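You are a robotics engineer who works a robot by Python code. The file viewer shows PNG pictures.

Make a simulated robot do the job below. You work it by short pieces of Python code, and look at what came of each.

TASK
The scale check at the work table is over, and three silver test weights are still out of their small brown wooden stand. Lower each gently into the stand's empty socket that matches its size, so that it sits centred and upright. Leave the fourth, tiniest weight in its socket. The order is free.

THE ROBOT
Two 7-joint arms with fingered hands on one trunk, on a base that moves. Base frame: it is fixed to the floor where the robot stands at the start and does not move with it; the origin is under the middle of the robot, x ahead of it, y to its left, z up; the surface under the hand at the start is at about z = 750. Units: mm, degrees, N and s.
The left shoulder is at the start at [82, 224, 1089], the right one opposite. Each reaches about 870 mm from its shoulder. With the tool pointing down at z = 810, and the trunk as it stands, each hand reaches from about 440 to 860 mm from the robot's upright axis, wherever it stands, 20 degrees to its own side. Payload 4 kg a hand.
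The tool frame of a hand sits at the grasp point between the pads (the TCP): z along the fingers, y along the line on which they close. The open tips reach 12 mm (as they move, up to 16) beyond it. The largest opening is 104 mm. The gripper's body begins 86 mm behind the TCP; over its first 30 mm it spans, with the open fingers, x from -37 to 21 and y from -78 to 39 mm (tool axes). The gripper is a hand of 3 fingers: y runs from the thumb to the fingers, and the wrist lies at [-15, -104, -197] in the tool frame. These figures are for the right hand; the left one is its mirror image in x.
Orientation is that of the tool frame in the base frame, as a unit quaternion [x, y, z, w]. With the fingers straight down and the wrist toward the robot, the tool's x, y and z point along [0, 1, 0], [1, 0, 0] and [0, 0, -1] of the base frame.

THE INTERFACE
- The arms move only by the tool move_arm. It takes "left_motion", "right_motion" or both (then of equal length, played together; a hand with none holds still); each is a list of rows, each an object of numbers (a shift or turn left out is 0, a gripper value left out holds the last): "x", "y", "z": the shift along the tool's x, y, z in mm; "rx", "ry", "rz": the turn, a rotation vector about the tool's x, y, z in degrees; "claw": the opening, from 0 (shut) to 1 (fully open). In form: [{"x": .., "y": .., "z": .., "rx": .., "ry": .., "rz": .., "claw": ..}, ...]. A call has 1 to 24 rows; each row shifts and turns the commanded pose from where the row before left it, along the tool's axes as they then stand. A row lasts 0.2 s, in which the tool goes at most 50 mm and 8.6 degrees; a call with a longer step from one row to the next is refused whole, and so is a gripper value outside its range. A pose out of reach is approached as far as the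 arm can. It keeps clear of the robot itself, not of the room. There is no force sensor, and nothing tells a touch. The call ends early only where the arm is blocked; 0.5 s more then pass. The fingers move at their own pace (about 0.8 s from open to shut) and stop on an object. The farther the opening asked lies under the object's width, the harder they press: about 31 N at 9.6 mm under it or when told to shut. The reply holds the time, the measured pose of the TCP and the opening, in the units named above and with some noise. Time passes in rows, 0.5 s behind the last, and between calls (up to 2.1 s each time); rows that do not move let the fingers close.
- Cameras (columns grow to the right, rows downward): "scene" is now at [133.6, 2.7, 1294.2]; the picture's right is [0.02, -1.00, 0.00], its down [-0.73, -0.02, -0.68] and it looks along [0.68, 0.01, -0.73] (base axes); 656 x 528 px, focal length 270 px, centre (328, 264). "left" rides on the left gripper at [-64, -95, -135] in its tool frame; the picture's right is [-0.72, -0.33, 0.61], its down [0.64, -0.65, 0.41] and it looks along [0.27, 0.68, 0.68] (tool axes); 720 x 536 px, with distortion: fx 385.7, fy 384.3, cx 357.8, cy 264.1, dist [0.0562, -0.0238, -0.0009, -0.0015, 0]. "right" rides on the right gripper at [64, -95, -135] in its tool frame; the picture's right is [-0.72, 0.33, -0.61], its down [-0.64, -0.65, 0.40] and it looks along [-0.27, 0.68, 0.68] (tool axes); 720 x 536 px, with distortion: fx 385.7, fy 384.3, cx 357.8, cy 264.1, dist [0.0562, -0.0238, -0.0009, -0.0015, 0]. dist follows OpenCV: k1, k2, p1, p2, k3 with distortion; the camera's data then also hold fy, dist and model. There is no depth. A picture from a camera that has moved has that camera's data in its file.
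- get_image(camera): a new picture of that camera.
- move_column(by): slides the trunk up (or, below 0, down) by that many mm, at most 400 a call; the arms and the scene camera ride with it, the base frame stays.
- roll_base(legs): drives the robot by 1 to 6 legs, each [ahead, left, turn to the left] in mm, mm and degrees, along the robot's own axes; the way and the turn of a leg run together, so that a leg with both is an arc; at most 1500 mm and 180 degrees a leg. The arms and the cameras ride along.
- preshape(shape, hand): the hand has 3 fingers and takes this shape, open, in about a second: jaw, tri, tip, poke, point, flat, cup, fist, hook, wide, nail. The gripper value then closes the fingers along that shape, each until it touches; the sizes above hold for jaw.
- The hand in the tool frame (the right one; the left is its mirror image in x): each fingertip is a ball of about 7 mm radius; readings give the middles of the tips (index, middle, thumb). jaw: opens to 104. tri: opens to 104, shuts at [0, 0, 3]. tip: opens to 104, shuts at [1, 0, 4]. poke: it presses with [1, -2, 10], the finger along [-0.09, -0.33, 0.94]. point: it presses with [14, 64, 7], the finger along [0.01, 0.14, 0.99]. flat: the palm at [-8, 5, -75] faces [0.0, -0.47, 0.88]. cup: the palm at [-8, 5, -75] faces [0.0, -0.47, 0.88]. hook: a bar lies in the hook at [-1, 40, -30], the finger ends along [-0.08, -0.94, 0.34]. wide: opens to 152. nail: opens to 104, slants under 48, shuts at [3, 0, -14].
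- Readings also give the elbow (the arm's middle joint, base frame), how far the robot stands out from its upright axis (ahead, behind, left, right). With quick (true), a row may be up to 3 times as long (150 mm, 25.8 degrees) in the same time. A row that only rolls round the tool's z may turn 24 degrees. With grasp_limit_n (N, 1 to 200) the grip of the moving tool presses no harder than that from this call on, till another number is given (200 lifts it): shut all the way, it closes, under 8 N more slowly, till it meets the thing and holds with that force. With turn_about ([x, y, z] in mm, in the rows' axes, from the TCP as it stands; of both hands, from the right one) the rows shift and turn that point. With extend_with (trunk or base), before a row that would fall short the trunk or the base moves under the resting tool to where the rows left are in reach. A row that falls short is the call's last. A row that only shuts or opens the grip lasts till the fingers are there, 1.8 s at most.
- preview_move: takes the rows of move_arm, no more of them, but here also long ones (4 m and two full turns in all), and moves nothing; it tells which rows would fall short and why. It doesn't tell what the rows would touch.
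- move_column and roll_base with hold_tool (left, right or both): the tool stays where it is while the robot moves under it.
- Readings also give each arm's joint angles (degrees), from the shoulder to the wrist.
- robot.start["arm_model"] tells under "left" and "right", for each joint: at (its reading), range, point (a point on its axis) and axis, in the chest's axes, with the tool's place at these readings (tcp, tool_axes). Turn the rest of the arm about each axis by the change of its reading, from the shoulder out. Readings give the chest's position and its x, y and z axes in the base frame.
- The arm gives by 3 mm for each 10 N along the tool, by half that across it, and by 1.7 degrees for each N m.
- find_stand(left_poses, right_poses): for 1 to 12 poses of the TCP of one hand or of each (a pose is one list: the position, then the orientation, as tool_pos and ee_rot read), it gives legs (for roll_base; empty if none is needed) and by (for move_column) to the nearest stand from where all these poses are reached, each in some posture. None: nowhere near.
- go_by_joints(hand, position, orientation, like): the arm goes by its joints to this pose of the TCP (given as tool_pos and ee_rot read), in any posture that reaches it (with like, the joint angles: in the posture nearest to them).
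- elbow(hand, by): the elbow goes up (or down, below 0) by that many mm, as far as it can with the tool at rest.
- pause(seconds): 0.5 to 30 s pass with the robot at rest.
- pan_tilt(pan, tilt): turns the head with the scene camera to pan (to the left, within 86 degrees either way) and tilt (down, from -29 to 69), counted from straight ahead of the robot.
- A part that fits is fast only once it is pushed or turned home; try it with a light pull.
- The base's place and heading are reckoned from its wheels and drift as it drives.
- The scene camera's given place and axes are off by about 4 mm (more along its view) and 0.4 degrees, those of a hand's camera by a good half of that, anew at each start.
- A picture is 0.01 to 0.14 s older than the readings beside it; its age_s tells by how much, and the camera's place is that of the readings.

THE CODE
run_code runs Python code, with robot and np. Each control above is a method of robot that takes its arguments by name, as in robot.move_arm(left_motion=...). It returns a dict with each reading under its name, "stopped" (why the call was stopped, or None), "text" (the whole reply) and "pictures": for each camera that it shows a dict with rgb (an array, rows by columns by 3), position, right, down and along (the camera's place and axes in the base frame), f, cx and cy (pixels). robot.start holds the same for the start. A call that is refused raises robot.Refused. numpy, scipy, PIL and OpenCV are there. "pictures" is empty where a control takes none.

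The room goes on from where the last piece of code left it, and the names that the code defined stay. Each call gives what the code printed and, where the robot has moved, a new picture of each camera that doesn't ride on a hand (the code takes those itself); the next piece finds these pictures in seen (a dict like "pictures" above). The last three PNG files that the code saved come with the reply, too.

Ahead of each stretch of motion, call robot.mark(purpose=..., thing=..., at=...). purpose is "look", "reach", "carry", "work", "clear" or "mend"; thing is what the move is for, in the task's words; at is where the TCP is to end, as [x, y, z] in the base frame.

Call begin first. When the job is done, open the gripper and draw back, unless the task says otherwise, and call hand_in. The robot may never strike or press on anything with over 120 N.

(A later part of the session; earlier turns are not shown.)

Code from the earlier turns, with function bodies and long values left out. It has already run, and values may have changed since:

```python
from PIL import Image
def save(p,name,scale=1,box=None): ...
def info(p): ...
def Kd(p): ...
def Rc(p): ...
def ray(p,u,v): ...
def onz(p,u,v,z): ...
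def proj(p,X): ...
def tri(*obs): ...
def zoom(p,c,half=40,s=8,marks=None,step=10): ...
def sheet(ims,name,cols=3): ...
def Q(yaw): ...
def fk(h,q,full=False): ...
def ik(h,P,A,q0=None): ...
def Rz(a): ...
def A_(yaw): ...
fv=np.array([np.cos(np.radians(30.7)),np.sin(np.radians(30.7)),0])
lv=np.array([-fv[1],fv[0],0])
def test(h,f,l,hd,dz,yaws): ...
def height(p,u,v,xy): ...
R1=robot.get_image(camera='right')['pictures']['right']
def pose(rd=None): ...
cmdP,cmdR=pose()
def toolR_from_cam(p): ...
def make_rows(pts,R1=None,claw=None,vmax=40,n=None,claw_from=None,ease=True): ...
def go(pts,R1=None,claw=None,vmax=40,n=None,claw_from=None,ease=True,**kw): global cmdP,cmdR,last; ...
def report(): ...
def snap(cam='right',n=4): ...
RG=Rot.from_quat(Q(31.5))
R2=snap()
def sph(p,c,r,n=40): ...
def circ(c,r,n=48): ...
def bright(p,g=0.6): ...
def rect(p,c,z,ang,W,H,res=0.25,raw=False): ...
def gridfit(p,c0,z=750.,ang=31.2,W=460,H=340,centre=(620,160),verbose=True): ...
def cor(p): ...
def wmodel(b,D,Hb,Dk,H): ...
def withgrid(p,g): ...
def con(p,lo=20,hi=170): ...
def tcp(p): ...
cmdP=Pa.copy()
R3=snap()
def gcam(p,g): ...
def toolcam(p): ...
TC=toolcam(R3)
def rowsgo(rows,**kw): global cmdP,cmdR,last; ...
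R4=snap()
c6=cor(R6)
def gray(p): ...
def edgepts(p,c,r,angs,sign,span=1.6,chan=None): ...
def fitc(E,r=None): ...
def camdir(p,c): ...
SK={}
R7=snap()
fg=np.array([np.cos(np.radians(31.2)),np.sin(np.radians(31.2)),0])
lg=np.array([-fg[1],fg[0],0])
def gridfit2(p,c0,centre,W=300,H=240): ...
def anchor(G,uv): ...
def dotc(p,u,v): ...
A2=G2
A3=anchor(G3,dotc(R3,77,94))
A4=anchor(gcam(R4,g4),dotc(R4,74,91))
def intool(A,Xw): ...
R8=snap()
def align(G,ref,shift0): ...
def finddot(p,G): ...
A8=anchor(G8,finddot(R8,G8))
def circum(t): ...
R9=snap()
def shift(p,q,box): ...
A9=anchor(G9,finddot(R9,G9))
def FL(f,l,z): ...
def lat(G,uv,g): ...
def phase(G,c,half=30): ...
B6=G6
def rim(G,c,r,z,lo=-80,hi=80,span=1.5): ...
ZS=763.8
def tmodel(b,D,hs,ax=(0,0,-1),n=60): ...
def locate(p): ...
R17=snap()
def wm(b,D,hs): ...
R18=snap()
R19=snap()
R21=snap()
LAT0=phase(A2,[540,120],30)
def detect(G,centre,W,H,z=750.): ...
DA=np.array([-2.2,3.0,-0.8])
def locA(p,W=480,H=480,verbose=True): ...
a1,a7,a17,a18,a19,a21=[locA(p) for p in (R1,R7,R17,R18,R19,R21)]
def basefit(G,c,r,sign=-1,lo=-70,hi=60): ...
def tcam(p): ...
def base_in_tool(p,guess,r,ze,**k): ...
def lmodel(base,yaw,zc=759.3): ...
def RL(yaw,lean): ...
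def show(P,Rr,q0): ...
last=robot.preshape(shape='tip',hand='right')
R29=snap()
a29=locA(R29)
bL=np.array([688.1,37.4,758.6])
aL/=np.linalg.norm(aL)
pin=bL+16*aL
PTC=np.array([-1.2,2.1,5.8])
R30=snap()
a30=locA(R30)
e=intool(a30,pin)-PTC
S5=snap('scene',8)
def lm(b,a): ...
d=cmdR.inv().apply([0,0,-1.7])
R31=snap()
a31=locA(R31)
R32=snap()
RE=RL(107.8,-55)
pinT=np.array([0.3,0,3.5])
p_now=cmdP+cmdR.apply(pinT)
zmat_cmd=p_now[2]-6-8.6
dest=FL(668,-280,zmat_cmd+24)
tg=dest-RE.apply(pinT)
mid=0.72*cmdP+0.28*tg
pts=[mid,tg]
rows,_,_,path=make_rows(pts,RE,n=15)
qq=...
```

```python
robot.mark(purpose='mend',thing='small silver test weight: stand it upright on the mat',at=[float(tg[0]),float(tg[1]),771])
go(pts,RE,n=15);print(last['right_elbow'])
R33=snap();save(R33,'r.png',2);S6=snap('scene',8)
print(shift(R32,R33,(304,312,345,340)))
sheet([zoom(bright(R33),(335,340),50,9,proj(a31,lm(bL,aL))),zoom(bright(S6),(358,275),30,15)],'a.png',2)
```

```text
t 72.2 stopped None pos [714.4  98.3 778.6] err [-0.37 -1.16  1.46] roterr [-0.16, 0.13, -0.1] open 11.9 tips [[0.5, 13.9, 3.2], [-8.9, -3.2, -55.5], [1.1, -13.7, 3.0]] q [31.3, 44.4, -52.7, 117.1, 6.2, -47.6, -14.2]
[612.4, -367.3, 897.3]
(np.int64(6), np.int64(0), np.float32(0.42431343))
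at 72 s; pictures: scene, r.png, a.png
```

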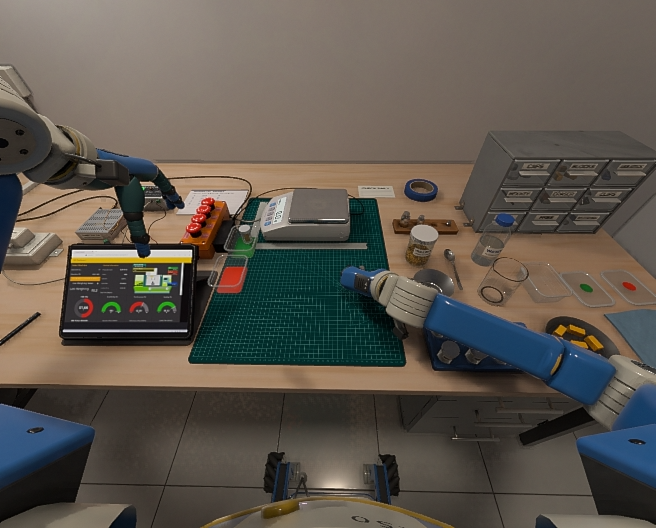

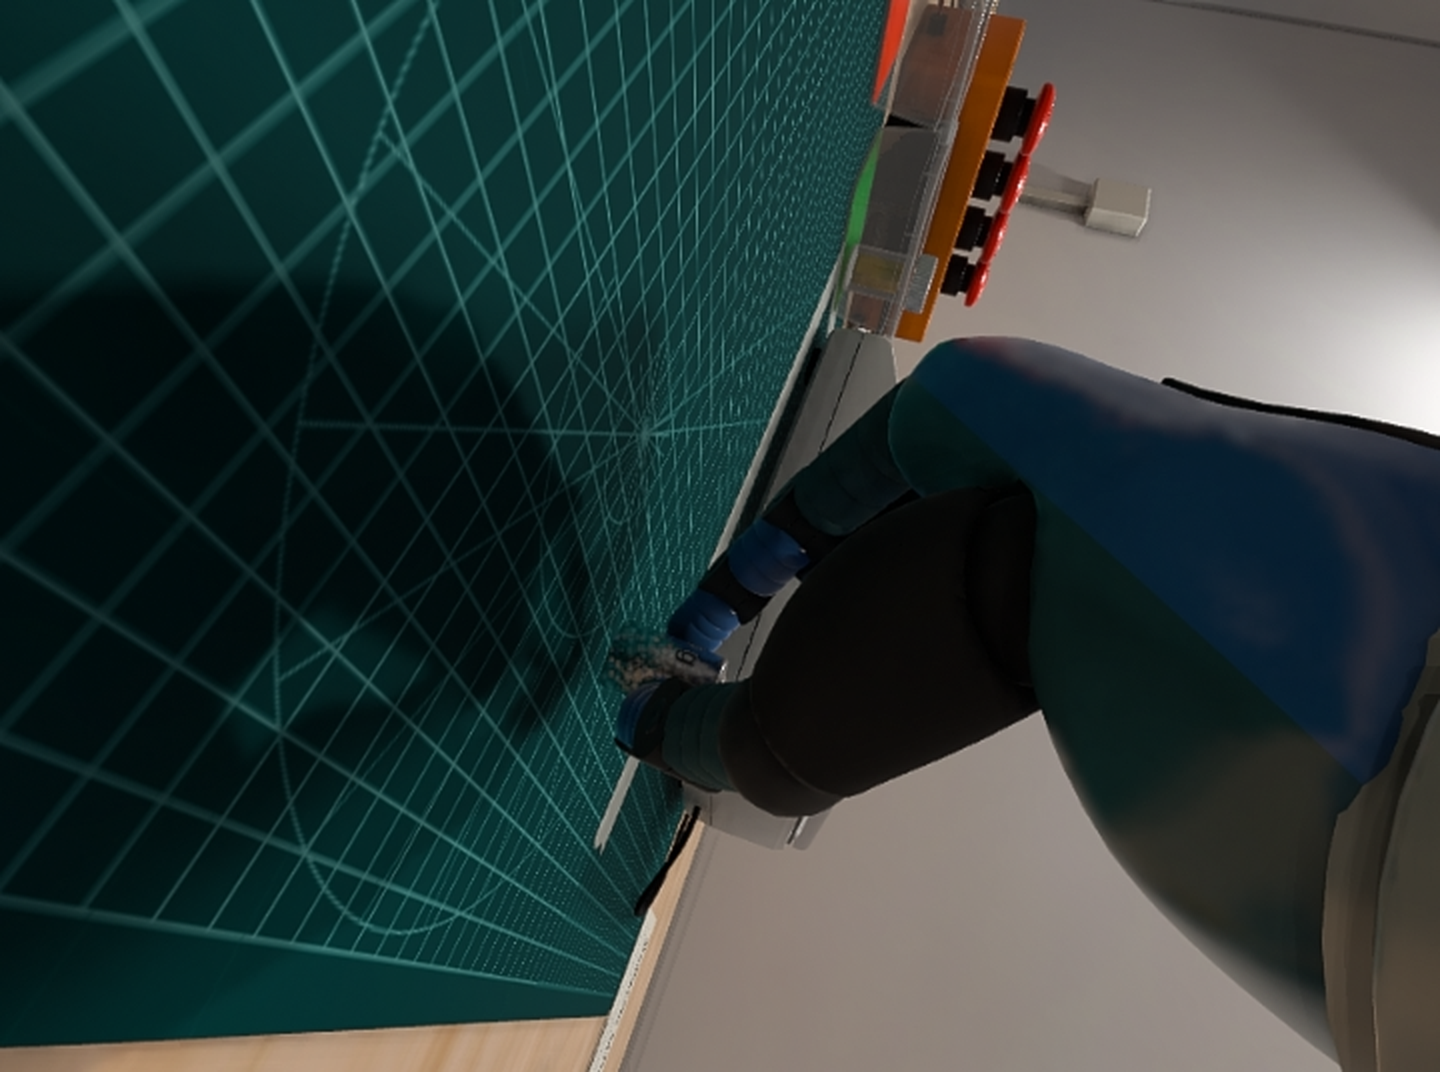

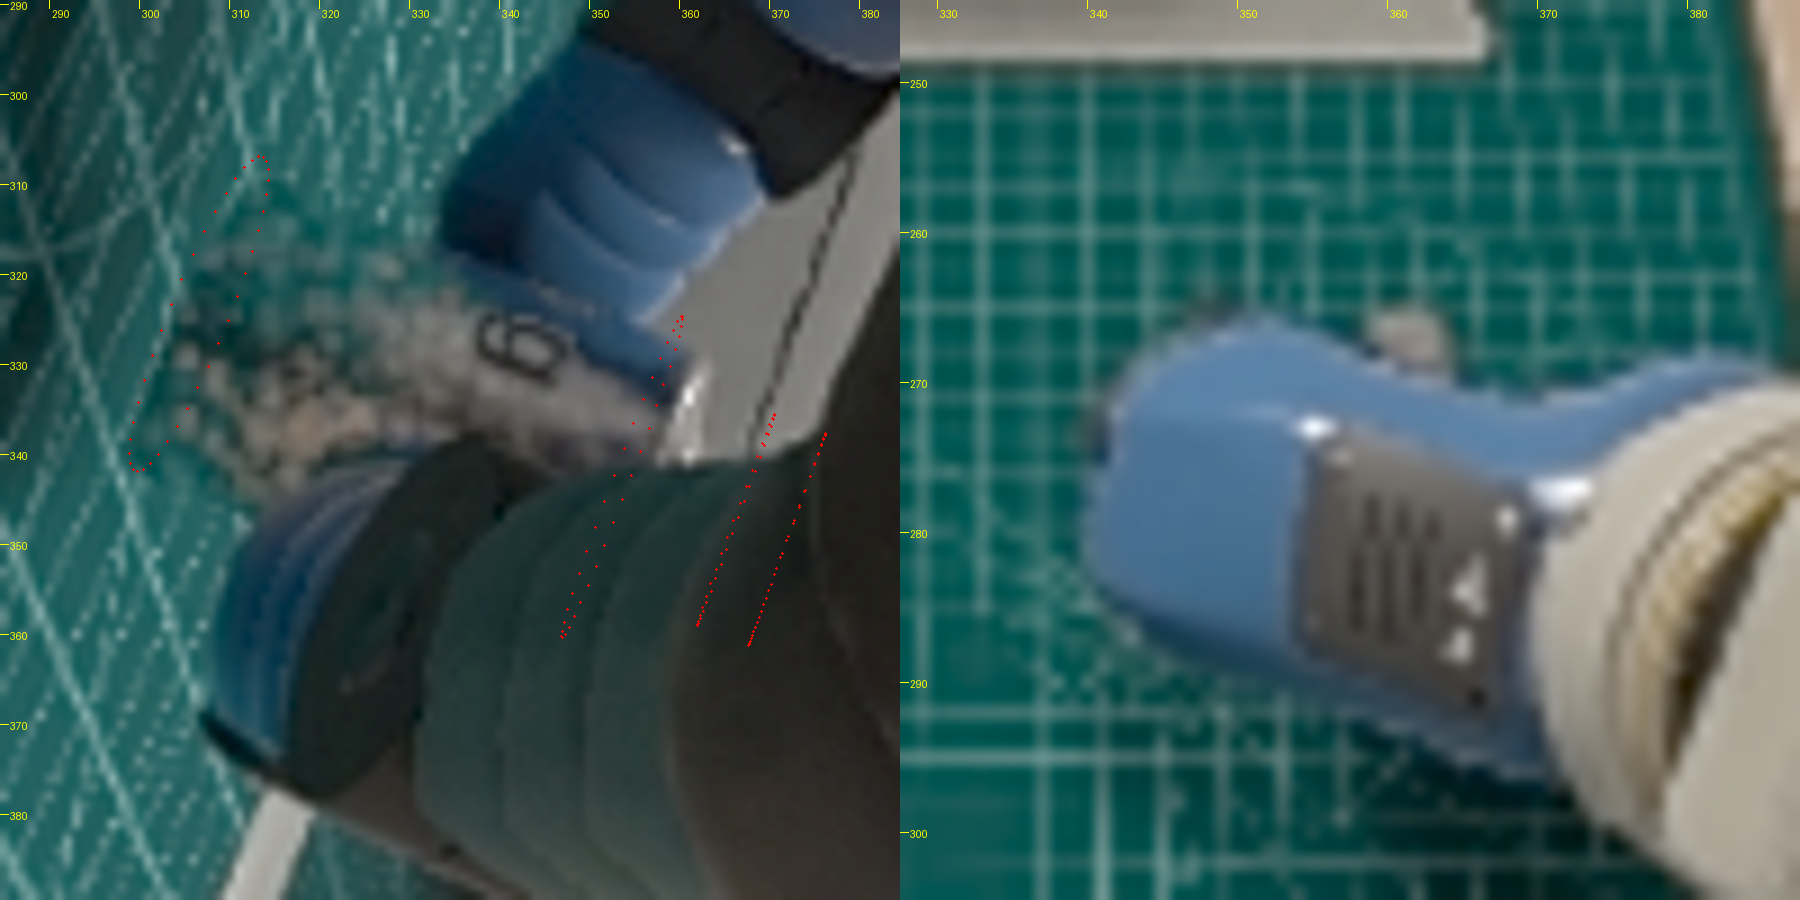

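```python
DAs=DA.copy();DA=np.array([0,0,0.])
def locA2(p,centre,W,H,guess):
    G=cor(p);c0=G['position'].copy();G['position']=c0+guess
    return G,c0
c33=cor(R33);print(c33['position'])
best=None
for dz in (-3,-2,-1,0,1,2):
    DA=np.array([0,0,dz],float)
    try:
        Gx=dict(c33);Gx['position']=c33['position']+DA
        Xd=detect(Gx,Gx['position'][:2]+np.array(Gx['along'])[:2]*75,130,130);ab=np.c_[(Xd-LAT0)@fg,(Xd-LAT0)@lg]
        zc=np.exp(2j*np.pi*ab/10).mean(0);print(dz,len(Xd),np.abs(zc),np.angle(zc)*10/2/np.pi)
    except Exception as e: print(e)
DA=DAs
Image.fromarray(rect(bright(c33),c33['position'][:2]+np.array(c33['along'])[:2]*90,750,31.2,200,200,0.25)).save('a.png')
```

```text
[602.91 -35.63 806.05]
-3 46 [0.98 0.87] [-1.14 -1.32]
-2 49 [0.95 0.83] [ 0.52 -0.17]
-1 42 [0.87 0.75] [1.91 1.15]
0 36 [0.71 0.56] [3.52 2.08]
1 35 [0.51 0.36] [-4.83  3.92]
2 37 [0.27 0.35] [-3.34 -3.92]
at 72 s; pictures: a.png
```

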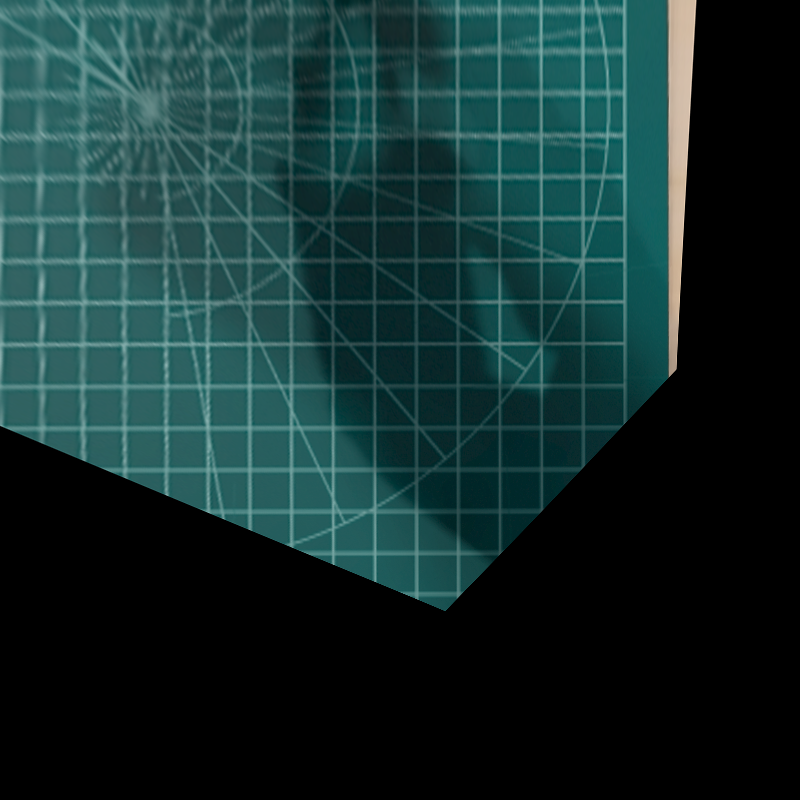

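```python
DA=np.array([0.5,1.5,-3.0]);a33=locA(R33,W=300,H=300);DA=DAs
def fromtool(A,Xt): return A['position']+Rc(A).T@(Rc(TC)@(np.array(Xt)-TC['position']))
bt=intool(a31,bL);kt=intool(a31,bL+33*aL)
bw=fromtool(a33,bt);kw=fromtool(a33,kt);ax=(kw-bw)/33;print('base',bw,'axis',ax,'lean',np.degrees(np.arccos(ax[2])))
# hand-eye offset from all grid views
obs=[(a1,R1),(a7,R7),(a17,R17),(a18,R18),(a19,R19),(a21,R21),(A2,R2),(A3,R3),(A4,R4),(A8,R8),(A9,R9),(a29,R29),(a30,R30),(a31,R31),(a33,R33)]
M=[];y=[]
for A,p in obs:
    c=cor(p);M.append(np.c_[np.eye(3),c['Rt']]);y.append(A['position']-c['position'])
M=np.vstack(M);y=np.hstack(y);s=np.linalg.lstsq(M,y,rcond=None)[0];print('c',s[:3],'delta',s[3:],'res',(M@s-y).std(),np.sqrt(np.diag(np.linalg.inv(M.T@M)))*0.7)
```

```text
n 286 / 420 rms 0.17 loc-cor [-0.3   0.41 -2.25] rot [ 0.    0.04 -0.06]
base [716.66 103.44 757.81] axis [0.07 0.03 1.  ] lean 4.570152960022005
c [ 0.29  2.88 -1.75] delta [ 1.   -2.31 -0.88] res 0.5585818748036325 [0.31 0.36 0.57 0.32 0.35 0.57]
at 72 s; pictures: none, as the robot has not moved
```

```python
go([cmdP+[0,0,-7.8]],RL(107.8,-57),n=5)
R34=snap()
DA=np.array([-0.3,0.4,-2.3]);a34=locA(R34,W=300,H=300);DA=DAs
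bw=fromtool(a34,bt);print('base',bw)
if bw[2]<751.3:
    rowsgo([{'claw':0.16},{'claw':0.22},{'claw':0.34}])
    R35=snap();save(R35,'r.png',2)
    sheet([zoom(bright(R34),(335,340),50,9),zoom(bright(R35),(335,340),50,9)],'a.png',2)
```

```text
t 73.4 stopped None pos [715.5 101.1 770.5] err [0.73 1.64 1.16] roterr [-0.17, -0.1, -0.1] open 11.9 tips [[0.5, 13.9, 3.2], [-8.9, -3.2, -55.5], [1.1, -13.7, 3.0]] q [29.5, 43.3, -52.9, 116.2, 1.6, -46.2, -14.1]
n 256 / 370 rms 0.18 loc-cor [ 0.7  -0.19 -1.49] rot [-0.08  0.05 -0.04]
base [718.24 104.13 750.35]
t 75.3 stopped None pos [715.3 101.1 770.6] err [0.53 1.64 1.26] roterr [-0.17, -0.1, -0.1] open 34.0 tips [[-0.2, 24.8, 4.0], [-9.6, -4.4, -47.5], [0.1, -24.8, 3.2]] q [29.5, 43.3, -52.9, 116.2, 1.7, -46.2, -14.1]
at 75 s; pictures: scene, r.png, a.png
```

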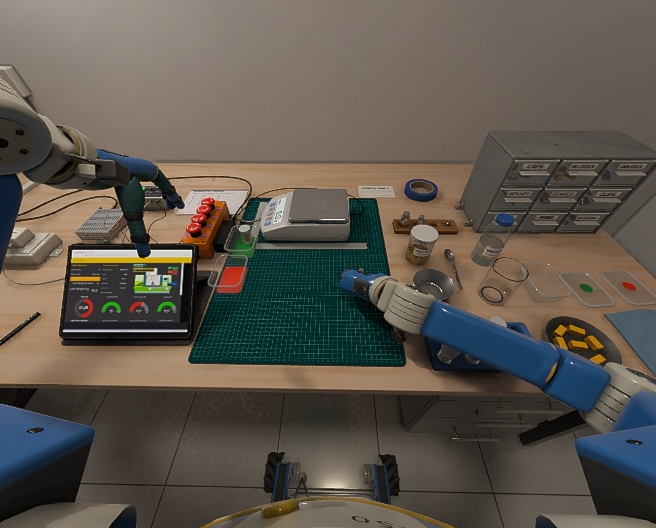

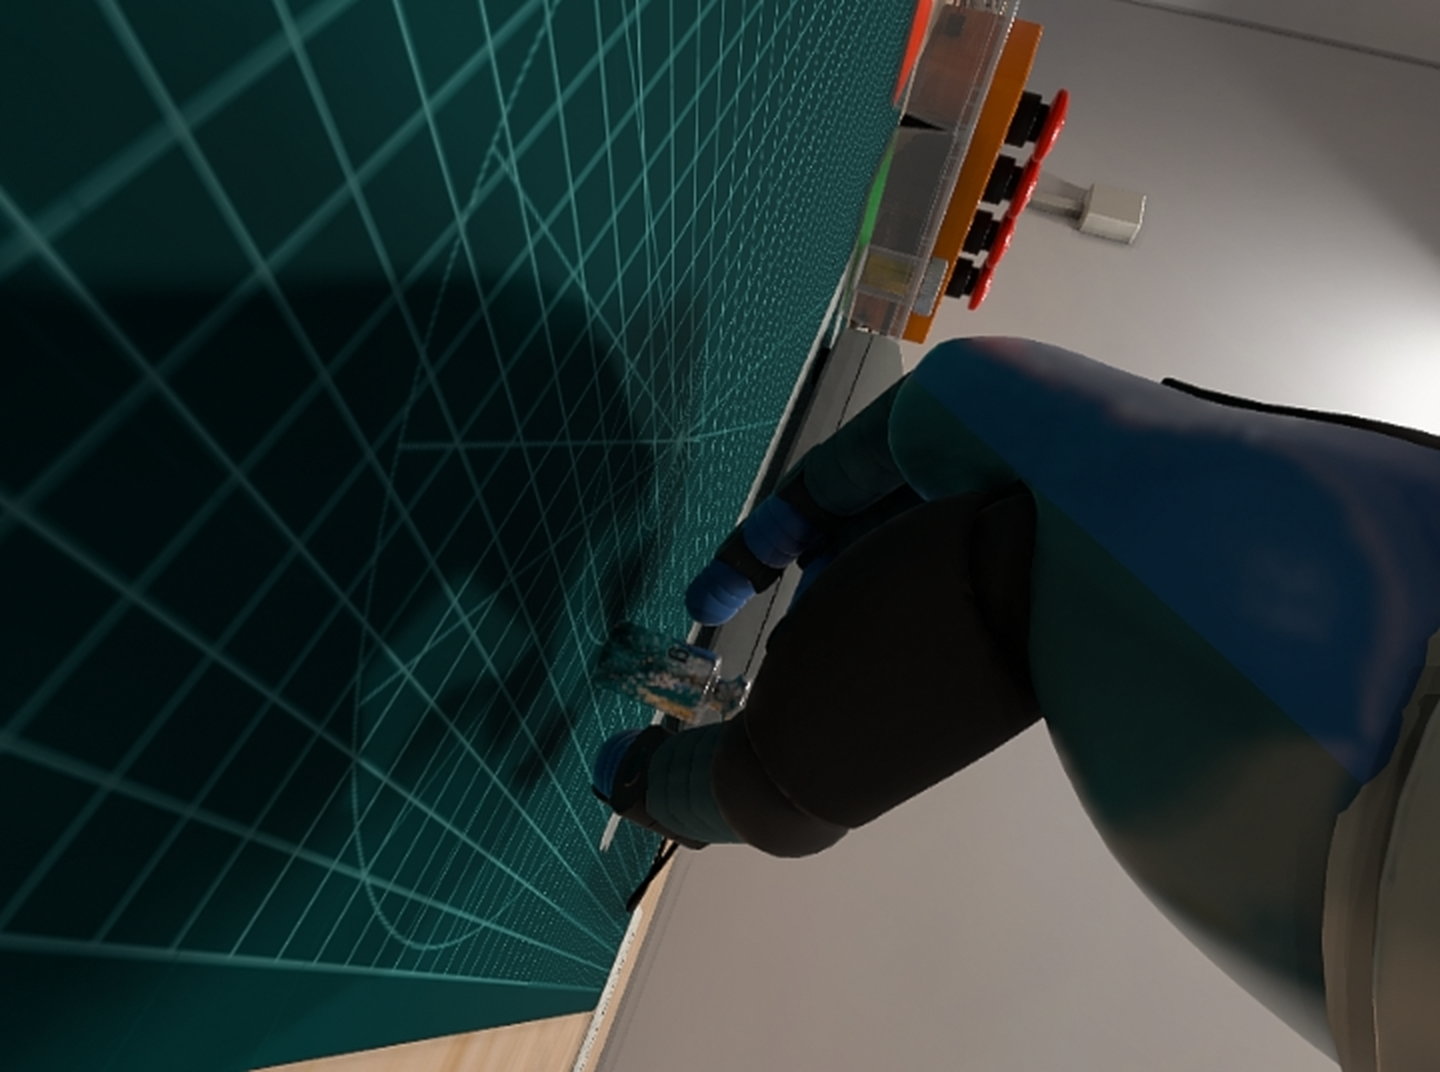

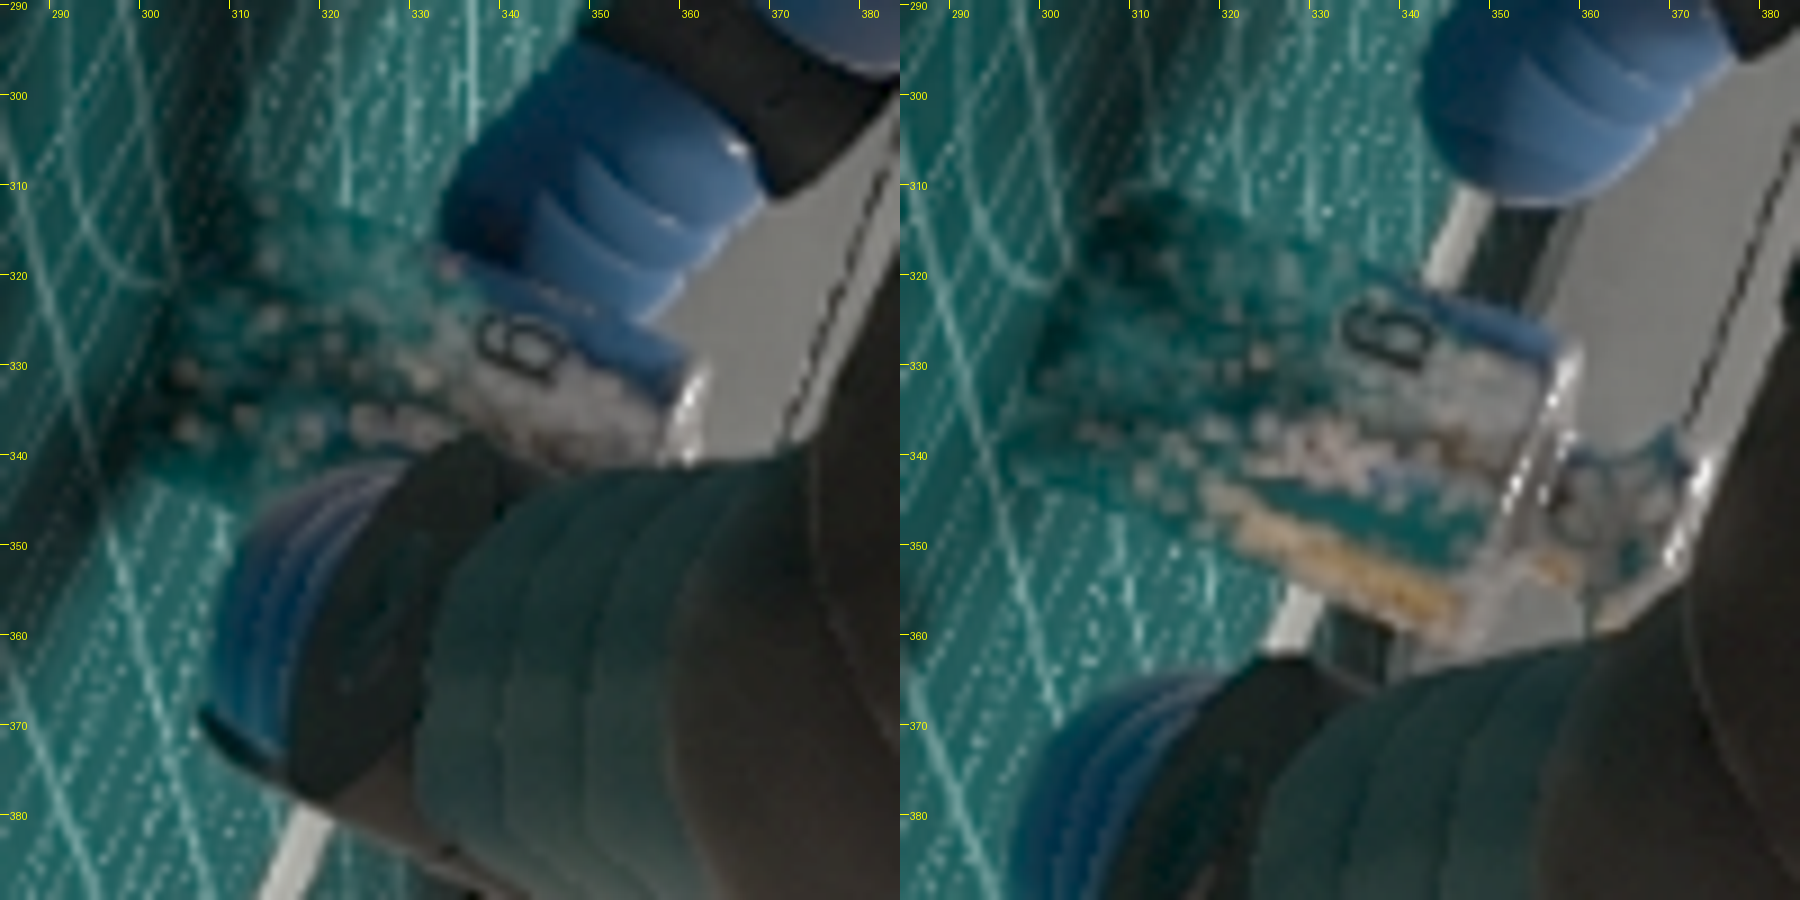

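```python
def rows_from(poses,claws=None):
    rows=[];p0=cmdP.copy();r0=cmdR
    for i,(p,rr) in enumerate(poses):
        d=r0.inv().apply(p-p0);w=np.degrees((r0.inv()*rr).as_rotvec())
        row=dict(zip(['x','y','z','rx','ry','rz'],[round(float(a),3) for a in np.r_[d,w]]))
        if claws is not None: row['claw']=float(claws[i])
        rows.append(row);p0=p;r0=rr
    return rows
n=15;k=np.arange(n)+.5;w=np.minimum(1,np.minimum(k/1.8,(n-k)/2.5));ts=np.cumsum(w)/w.sum()
pa=cmdP+cmdR.apply(pinT);pb=np.array([717.3,101.3,769.3])
poses=[]
for t in ts:
    rr=RL(107.8+(31.5-107.8)*t,-57*(1-t));poses.append((pa+(pb-pa)*t+[0,0,3*np.sin(np.pi*t)]-rr.apply(pinT),rr))
rows=rows_from(poses,[0.40]*(n-2)+[0.35,0.30]);print(max(np.linalg.norm([w['rx'],w['ry'],w['rz']]) for w in rows))
pv=robot.preview_move(right_motion=rows)['text'];print(pv)
qq=last['right_joint angles']
for i in (3,7,11,14): qq=show(*poses[i],qq)
```

```text
7.375869169121697
every row is in reach
right fingertips at the last pose, as now bent (base frame): [[739.0, 114.0, 770.0], [718.0, 91.0, 822.0], [696.0, 88.0, 771.0]]
[ 32.  34. -48. 113.   6. -67.  -5.] err 0.0 mg 31 elbow [ 600. -319.  872.] wrist [590.  -3. 926.] cam [575.   7. 827.]
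[ 34.  24. -40. 107.   9. -84.  10.] err 0.0 mg 31 elbow [ 586. -269.  858.] wrist [608.  35. 959.] cam [571.  62. 869.]
[ 32.  17. -31. 104.   8. -91.  29.] err 0.0 mg 24 elbow [ 565. -247.  843.] wrist [631.  40. 971.] cam [592.  98. 899.]
[ 30.  16. -28. 104.   7. -91.  39.] err 0.0 mg 24 elbow [ 556. -248.  837.] wrist [636.  34. 970.] cam [603. 106. 908.]
at 75 s; pictures: scene
```

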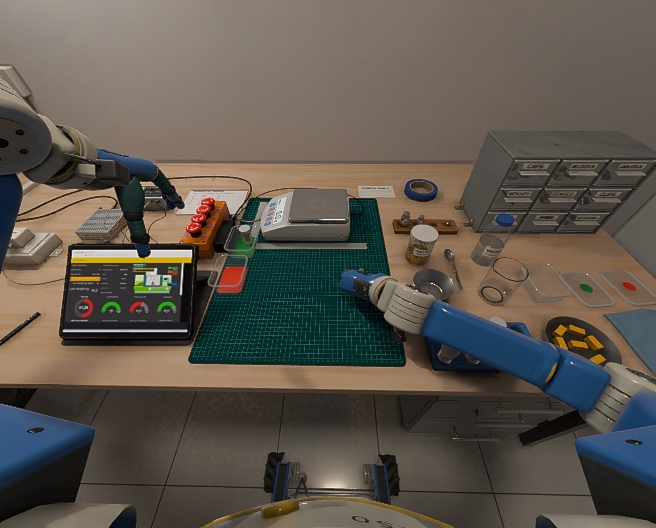

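```python
robot.mark(purpose='reach',thing='small silver test weight',at=poses[-1][0].tolist())
rowsgo(rows);print(last['right_elbow'])
R36=snap();save(R36,'r.png',2);a36=locA(R36)
DA=np.array([0.7,-0.2,-1.5]);a35=locA(R35,W=300,H=300);DA=DAs
bS=np.array([717.7,104,750])
def ms(b): return wm(b,[17.3,17.3,11.3],[0.8,24.3,33.3])
sheet([zoom(bright(R36),(340,340),50,9,proj(a36,ms(bS))),zoom(bright(R35),(335,340),50,9,proj(a35,ms(bS)))],'a.png',2)
```

```text
t 78.8 stopped None pos [717.2 102.5 773.7] err [-0.26  1.45  0.9 ] roterr [-0.36, 0.07, 0.19] open 30.3 tips [[0.4, 22.2, 4.3], [-9.2, -3.4, -48.0], [0.3, -23.1, 2.8]] q [29.0, 12.9, -25.4, 104.6, 4.6, -92.3, 34.9]
[541.5, -236.0, 825.5]
n 356 / 386 rms 0.13 loc-cor [-2.23  3.3  -0.37] rot [ 0.1   0.02 -0.09]
n 237 / 370 rms 0.19 loc-cor [ 0.71 -0.22 -1.46] rot [-0.08  0.06 -0.02]
at 79 s; pictures: scene, r.png, a.png
```

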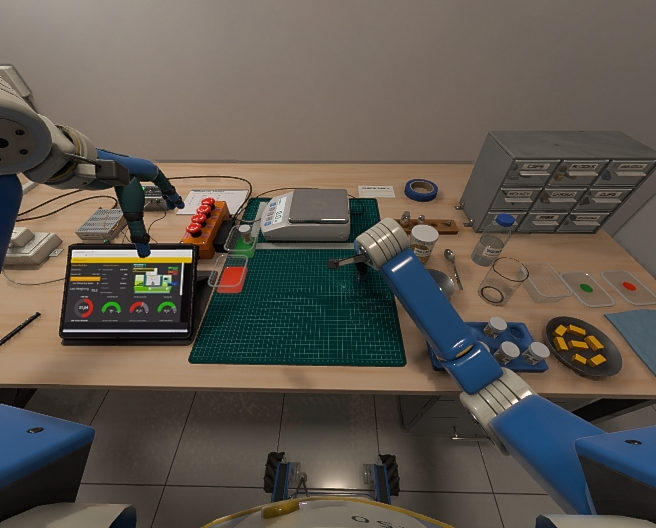

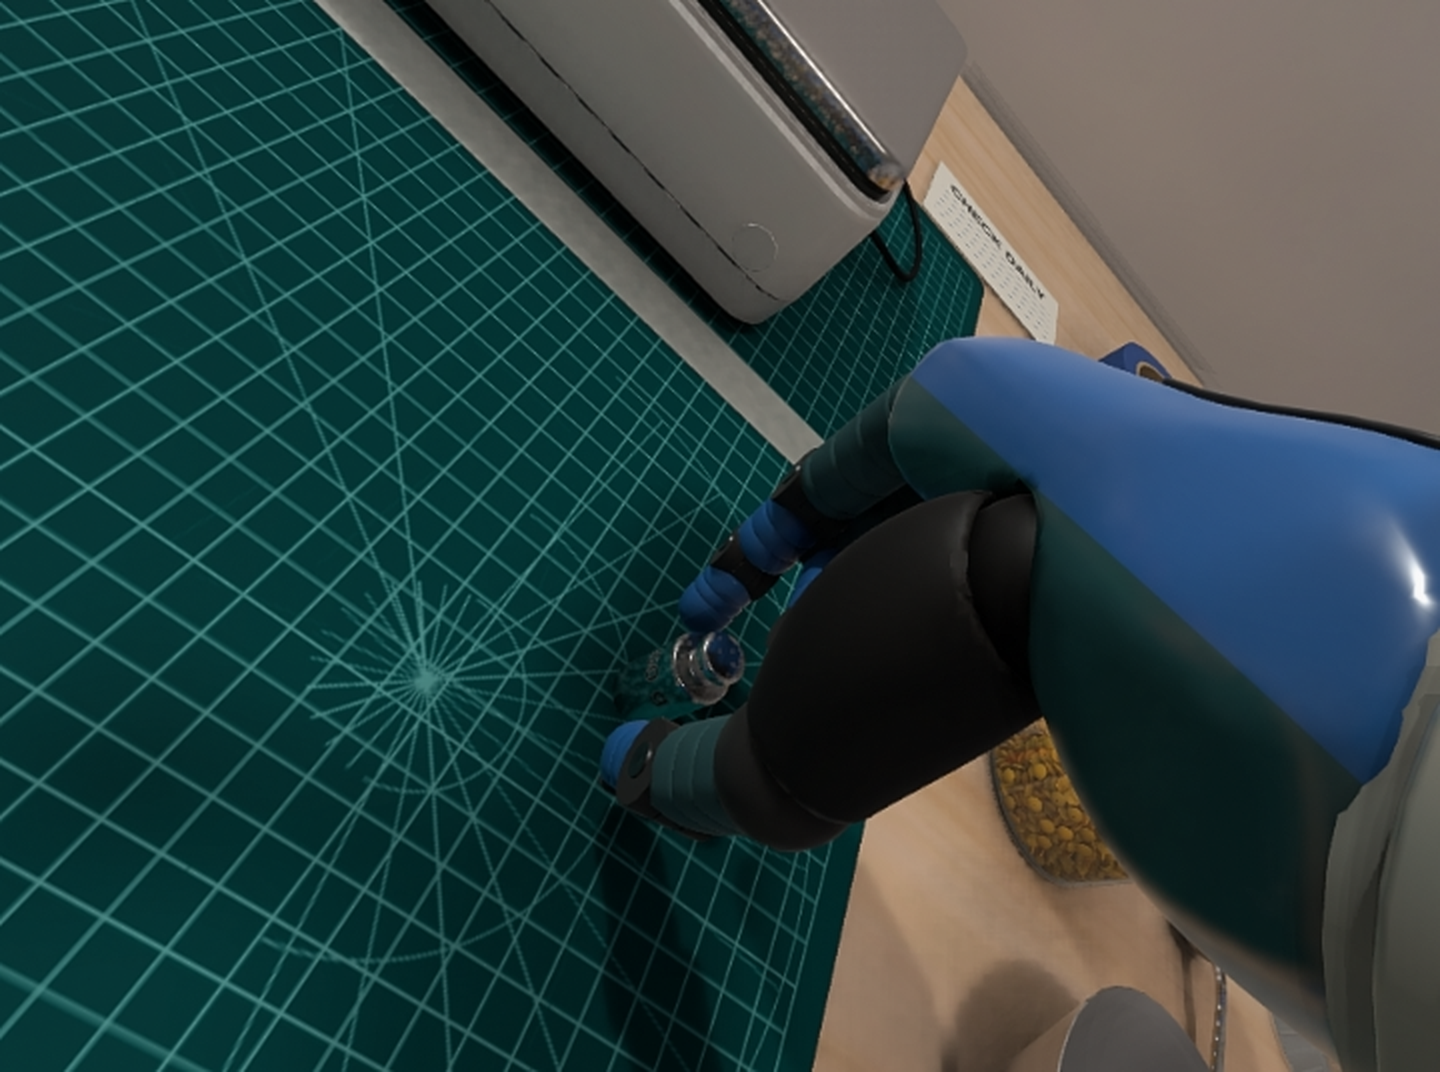

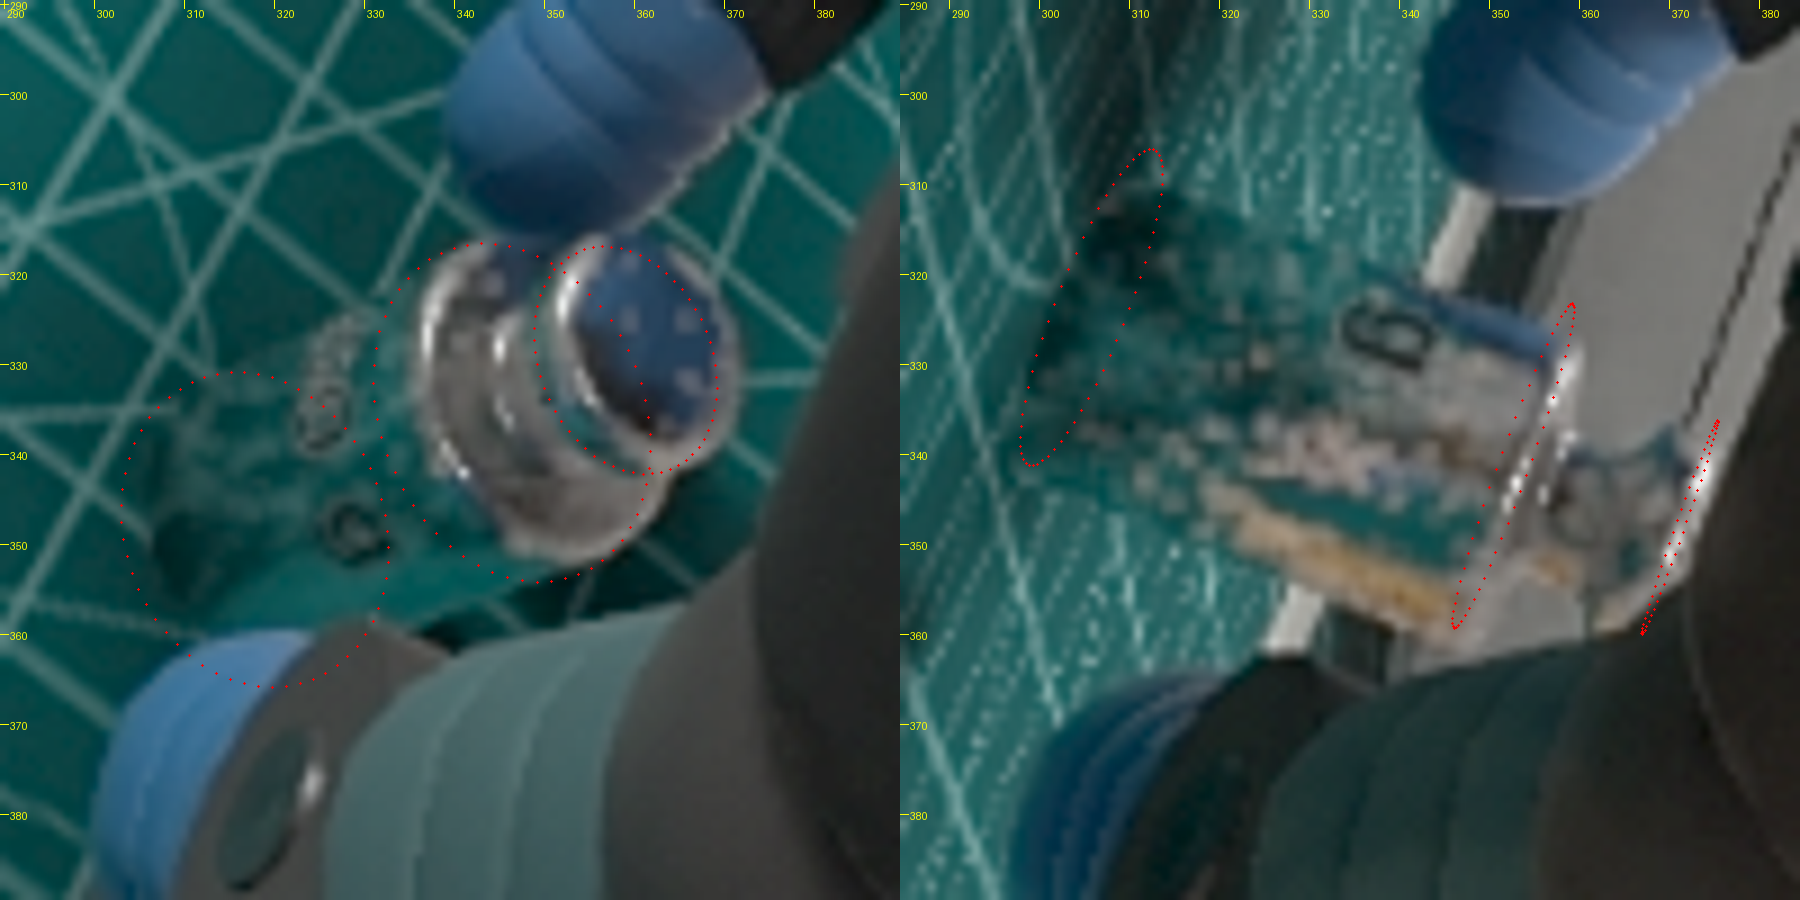

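```python
kt36=onz(a36,361.3,328.5,783.3);print(kt36,tri((a36,361.3,328.5),(a35,370.5,350)))
bS=np.r_[kt36[:2],750]
last=robot.elbow(hand='right',by=160);report();print(last['right_elbow'])
R37=snap();a37=locA(R37)
DEL=np.array([1.0,-2.3,-0.9])
print('weight base, true tool frame',intool(a37,bS)+DEL)
zoom(bright(R37),(340,340),50,9,proj(a37,ms(bS))).save('a.png')
```

```text
[719.06 103.92 783.3 ] (array([718.96, 103.96, 783.31]), [0.1, 0.1])
t 80.4 stopped None pos [718.1 101.4 774. ] err [0.64 0.35 1.2 ] roterr [-0.1, 0.05, 0.19] open 32.6 tips [[0.7, 23.3, 4.4], [-9.8, -4.3, -46.9], [0.3, -23.1, 2.8]] q [56.7, 43.0, -64.8, 106.1, 33.4, -78.0, 74.4]
[672.9, -288.0, 983.7]
n 348 / 375 rms 0.13 loc-cor [-2.61  3.22 -1.44] rot [ 0.1   0.02 -0.15]
weight base, true tool frame [-1.32  0.39 22.4 ]
at 80 s; pictures: scene, a.png
```

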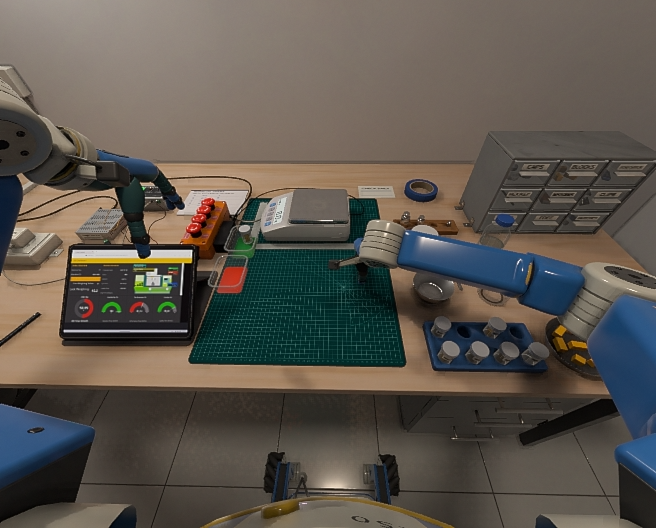

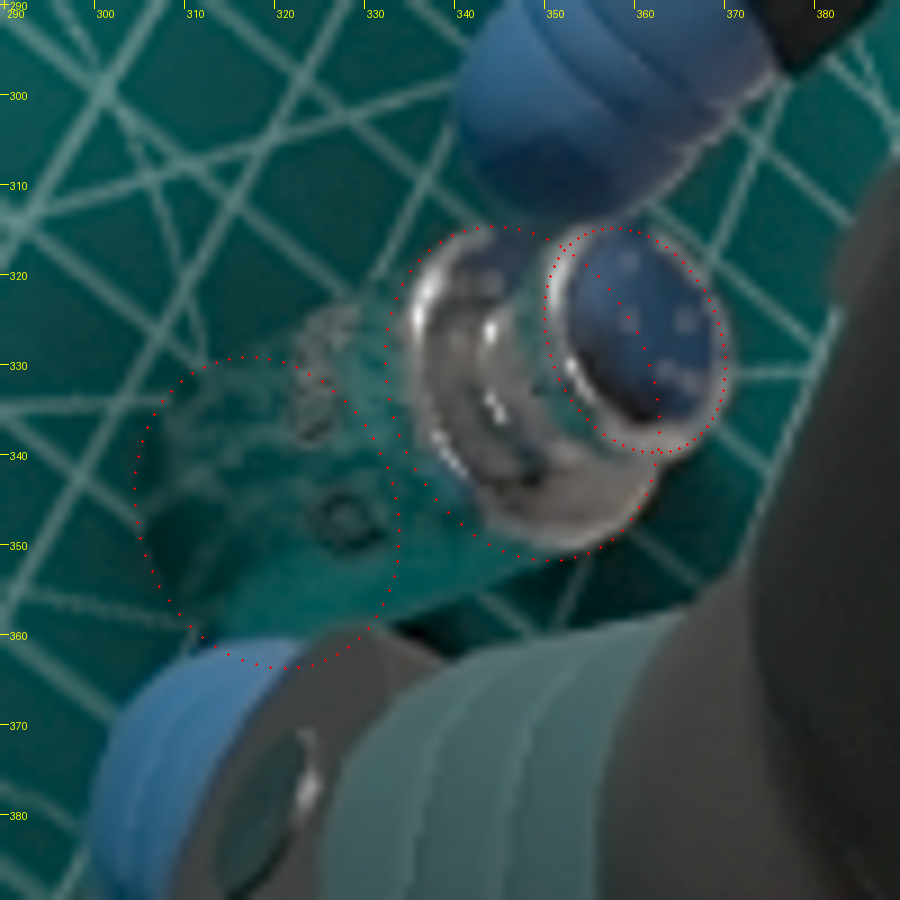

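```python
rowsgo([{'x':-1.8,'y':0.2,'z':0.8,'claw':0.24}])
R38=snap();a38=locA(R38);e=intool(a38,bS)+DEL;print('weight base, true tool frame',e)
dx=e[0]-0.45
rows=([{'x':float(dx),'z':float(max(0,e[2]-21.8))}] if abs(dx)>0.6 else [])+[{'claw':0.08},{},{}]
rowsgo(rows,grasp_limit_n=9)
R39=snap();a39=locA(R39);print('if unmoved, true tool frame',intool(a39,bS)+DEL)
robot.mark(purpose='carry',thing='small silver test weight',at=[1020,5,777])
rowsgo([{'z':-2},{'z':-3}]+[{}]*5)
R40=snap()
print(shift(R39,R40,(334,315,372,340)))
sheet([zoom(bright(R39),(340,340),50,9,proj(a39,ms(bS))),zoom(bright(R40),(340,340),50,9,proj(a39,ms(bS)))],'a.png',2)
```

```text
t 81.1 stopped None pos [718.5 100.4 772.9] err [-0.07  0.78  0.9 ] roterr [0.06, 0.1, 0.19] open 28.9 tips [[0.5, 18.7, 4.1], [-9.0, -3.9, -48.5], [-0.6, -18.7, 2.5]] q [56.4, 43.2, -64.7, 106.2, 33.3, -77.7, 74.2]
n 356 / 381 rms 0.13 loc-cor [-2.92  1.88 -0.5 ] rot [ 0.07  0.04 -0.03]
weight base, true tool frame [ 0.27  0.44 21.06]
t 82.7 stopped None pos [718.4 100.5 772.6] err [-0.17  0.88  0.6 ] roterr [0.06, 0.1, 0.19] open 14.7 tips [[0.6, 11.9, 3.7], [-9.6, -3.0, -54.2], [-0.3, -14.2, 2.1]] q [56.4, 43.1, -64.7, 106.2, 33.2, -77.7, 74.2]
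n 356 / 383 rms 0.13 loc-cor [-2.92  2.   -0.53] rot [ 0.06  0.04 -0.03]
if unmoved, true tool frame [ 0.14  0.52 20.81]
t 84.2 stopped None pos [718.6 100.1 777.7] err [0.03 0.48 0.7 ] roterr [0.06, 0.1, 0.19] open 14.7 tips [[0.6, 11.9, 3.7], [-9.6, -2.0, -58.6], [-0.3, -14.2, 2.1]] q [56.7, 43.3, -64.3, 106.4, 33.8, -78.2, 73.9]
[ 0.02 -0.03  0.96]
at 84 s; pictures: scene, a.png
```

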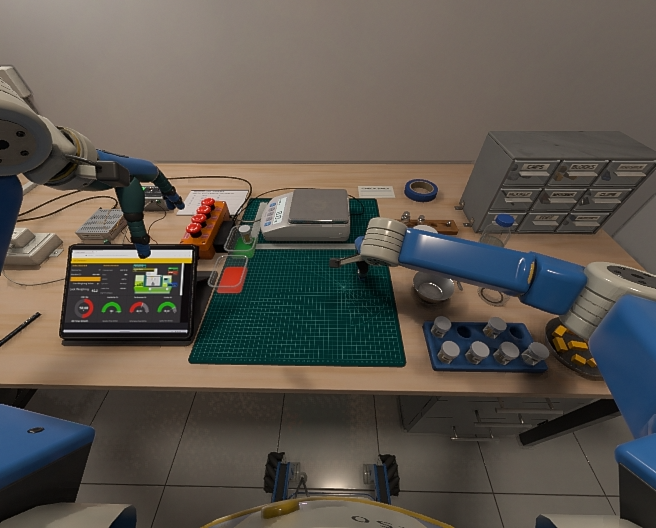

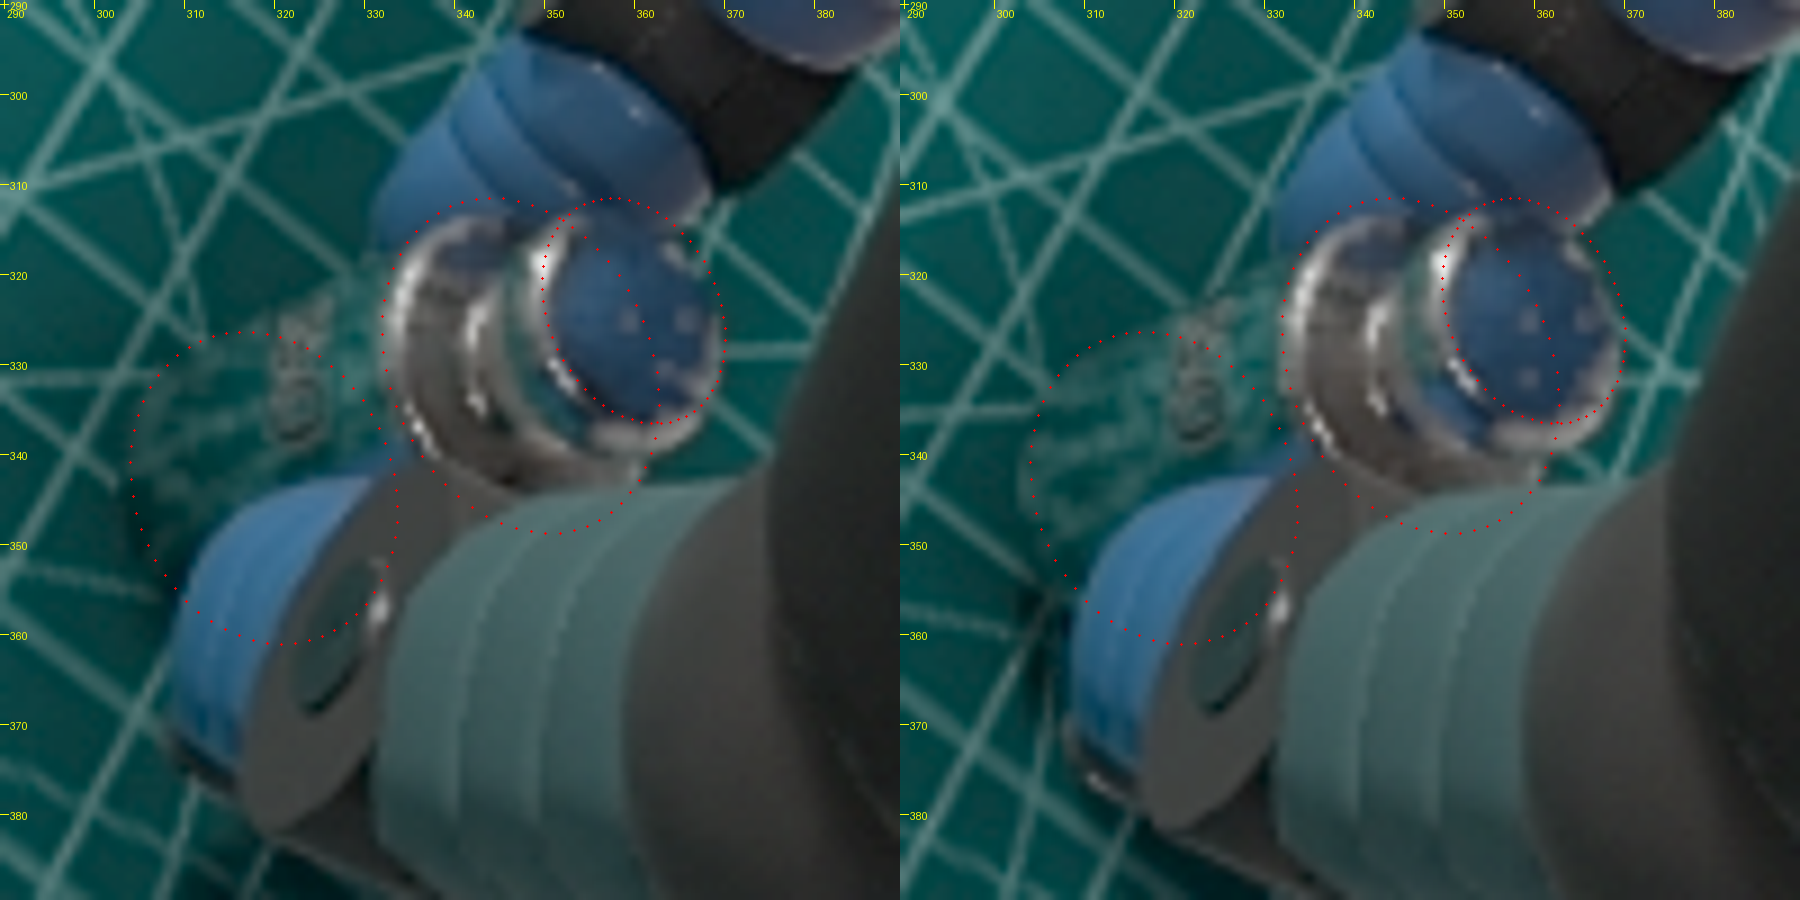

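```python
uv3=proj(c6,[*SK['s3'][:2],766])[0]
s3,r3,sd=rim(B6,onz(B6,*uv3,ZS),10.1,ZS);print(s3,r3,sd)
wS=np.array([-0.85,1.5,21.7])
tg=np.r_[(s3-np.array([-0.9,2.9,0]))[:2],812]-RG.apply([wS[0],wS[1],0])
pts=[FL(690,-295,815),FL(800,-350,852),FL(842,-440,857),FL(873,-512,855),tg]
rows,_,_,path=make_rows(pts,vmax=32);print(np.c_[path@fv,path@lv,path[:,2]].round())
pv=robot.preview_move(right_motion=rows)['text'];print(pv)
assert 'every row' in pv
go(pts,vmax=32);print(last['right_elbow'])
R41=snap();save(R41,'r.png',2);B41=locate(R41)
print('wshift',shift(R40,R41,(334,315,372,340)))
a=rim(B41,s3,10.1,ZS);print('s3 check',a[0]-s3,a[1:]);print('socket in tool',intool(B41,s3))
zoom(con(R41,5,170),(325,345),56,9,np.vstack([proj(B41,circ(s3,10.1)),proj(TC,tmodel(wS,[17.3,11.3],[0.8,33.3]))])).save('a.png')
```

```text
[1019.63    7.85  763.8 ] 10.007354744637354 0.07971714570136729
[[ 673. -284.  784.]
 [ 687. -293.  805.]
 [ 712. -306.  820.]
 [ 738. -319.  831.]
 [ 765. -334.  840.]
 [ 790. -352.  847.]
 [ 810. -376.  853.]
 [ 825. -404.  855.]
 [ 838. -433.  856.]
 [ 851. -462.  856.]
 [ 864. -491.  854.]
 [ 875. -513.  837.]
 [ 878. -515.  818.]
 [ 879. -516.  812.]]
every row is in reach
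right fingertips at the last pose, as now bent (base frame): [[1029.0, 12.0, 809.0], [1022.0, -4.0, 872.0], [1007.0, -2.0, 811.0]]
t 88.2 stopped None pos [1020.1    5.3  814.1] err [1.3  0.41 2.1 ] roterr [0.04, -0.16, -0.07] open 14.4 tips [[0.4, 12.9, 4.5], [-9.6, -2.0, -58.6], [1.5, -14.9, 3.2]] q [64.6, 43.5, -52.7, 47.8, 63.0, -51.8, 17.1]
[684.2, -271.1, 1032.2]
n 50 rms 0.04 height over mat 198.36 mat z 749.94 rot corr (f,l,z) [-0.15, 0.14, 0.05]
loc-cor [-0.54  2.86 -0.94]
wshift [-0.88 -0.85  0.54]
s3 check [ 0.36 -0.09  0.  ] (np.float64(10.185562566396131), np.float64(0.07706295769364853))
socket in tool [-0.53  0.66 49.09]
at 88 s; pictures: scene, r.png, a.png
```

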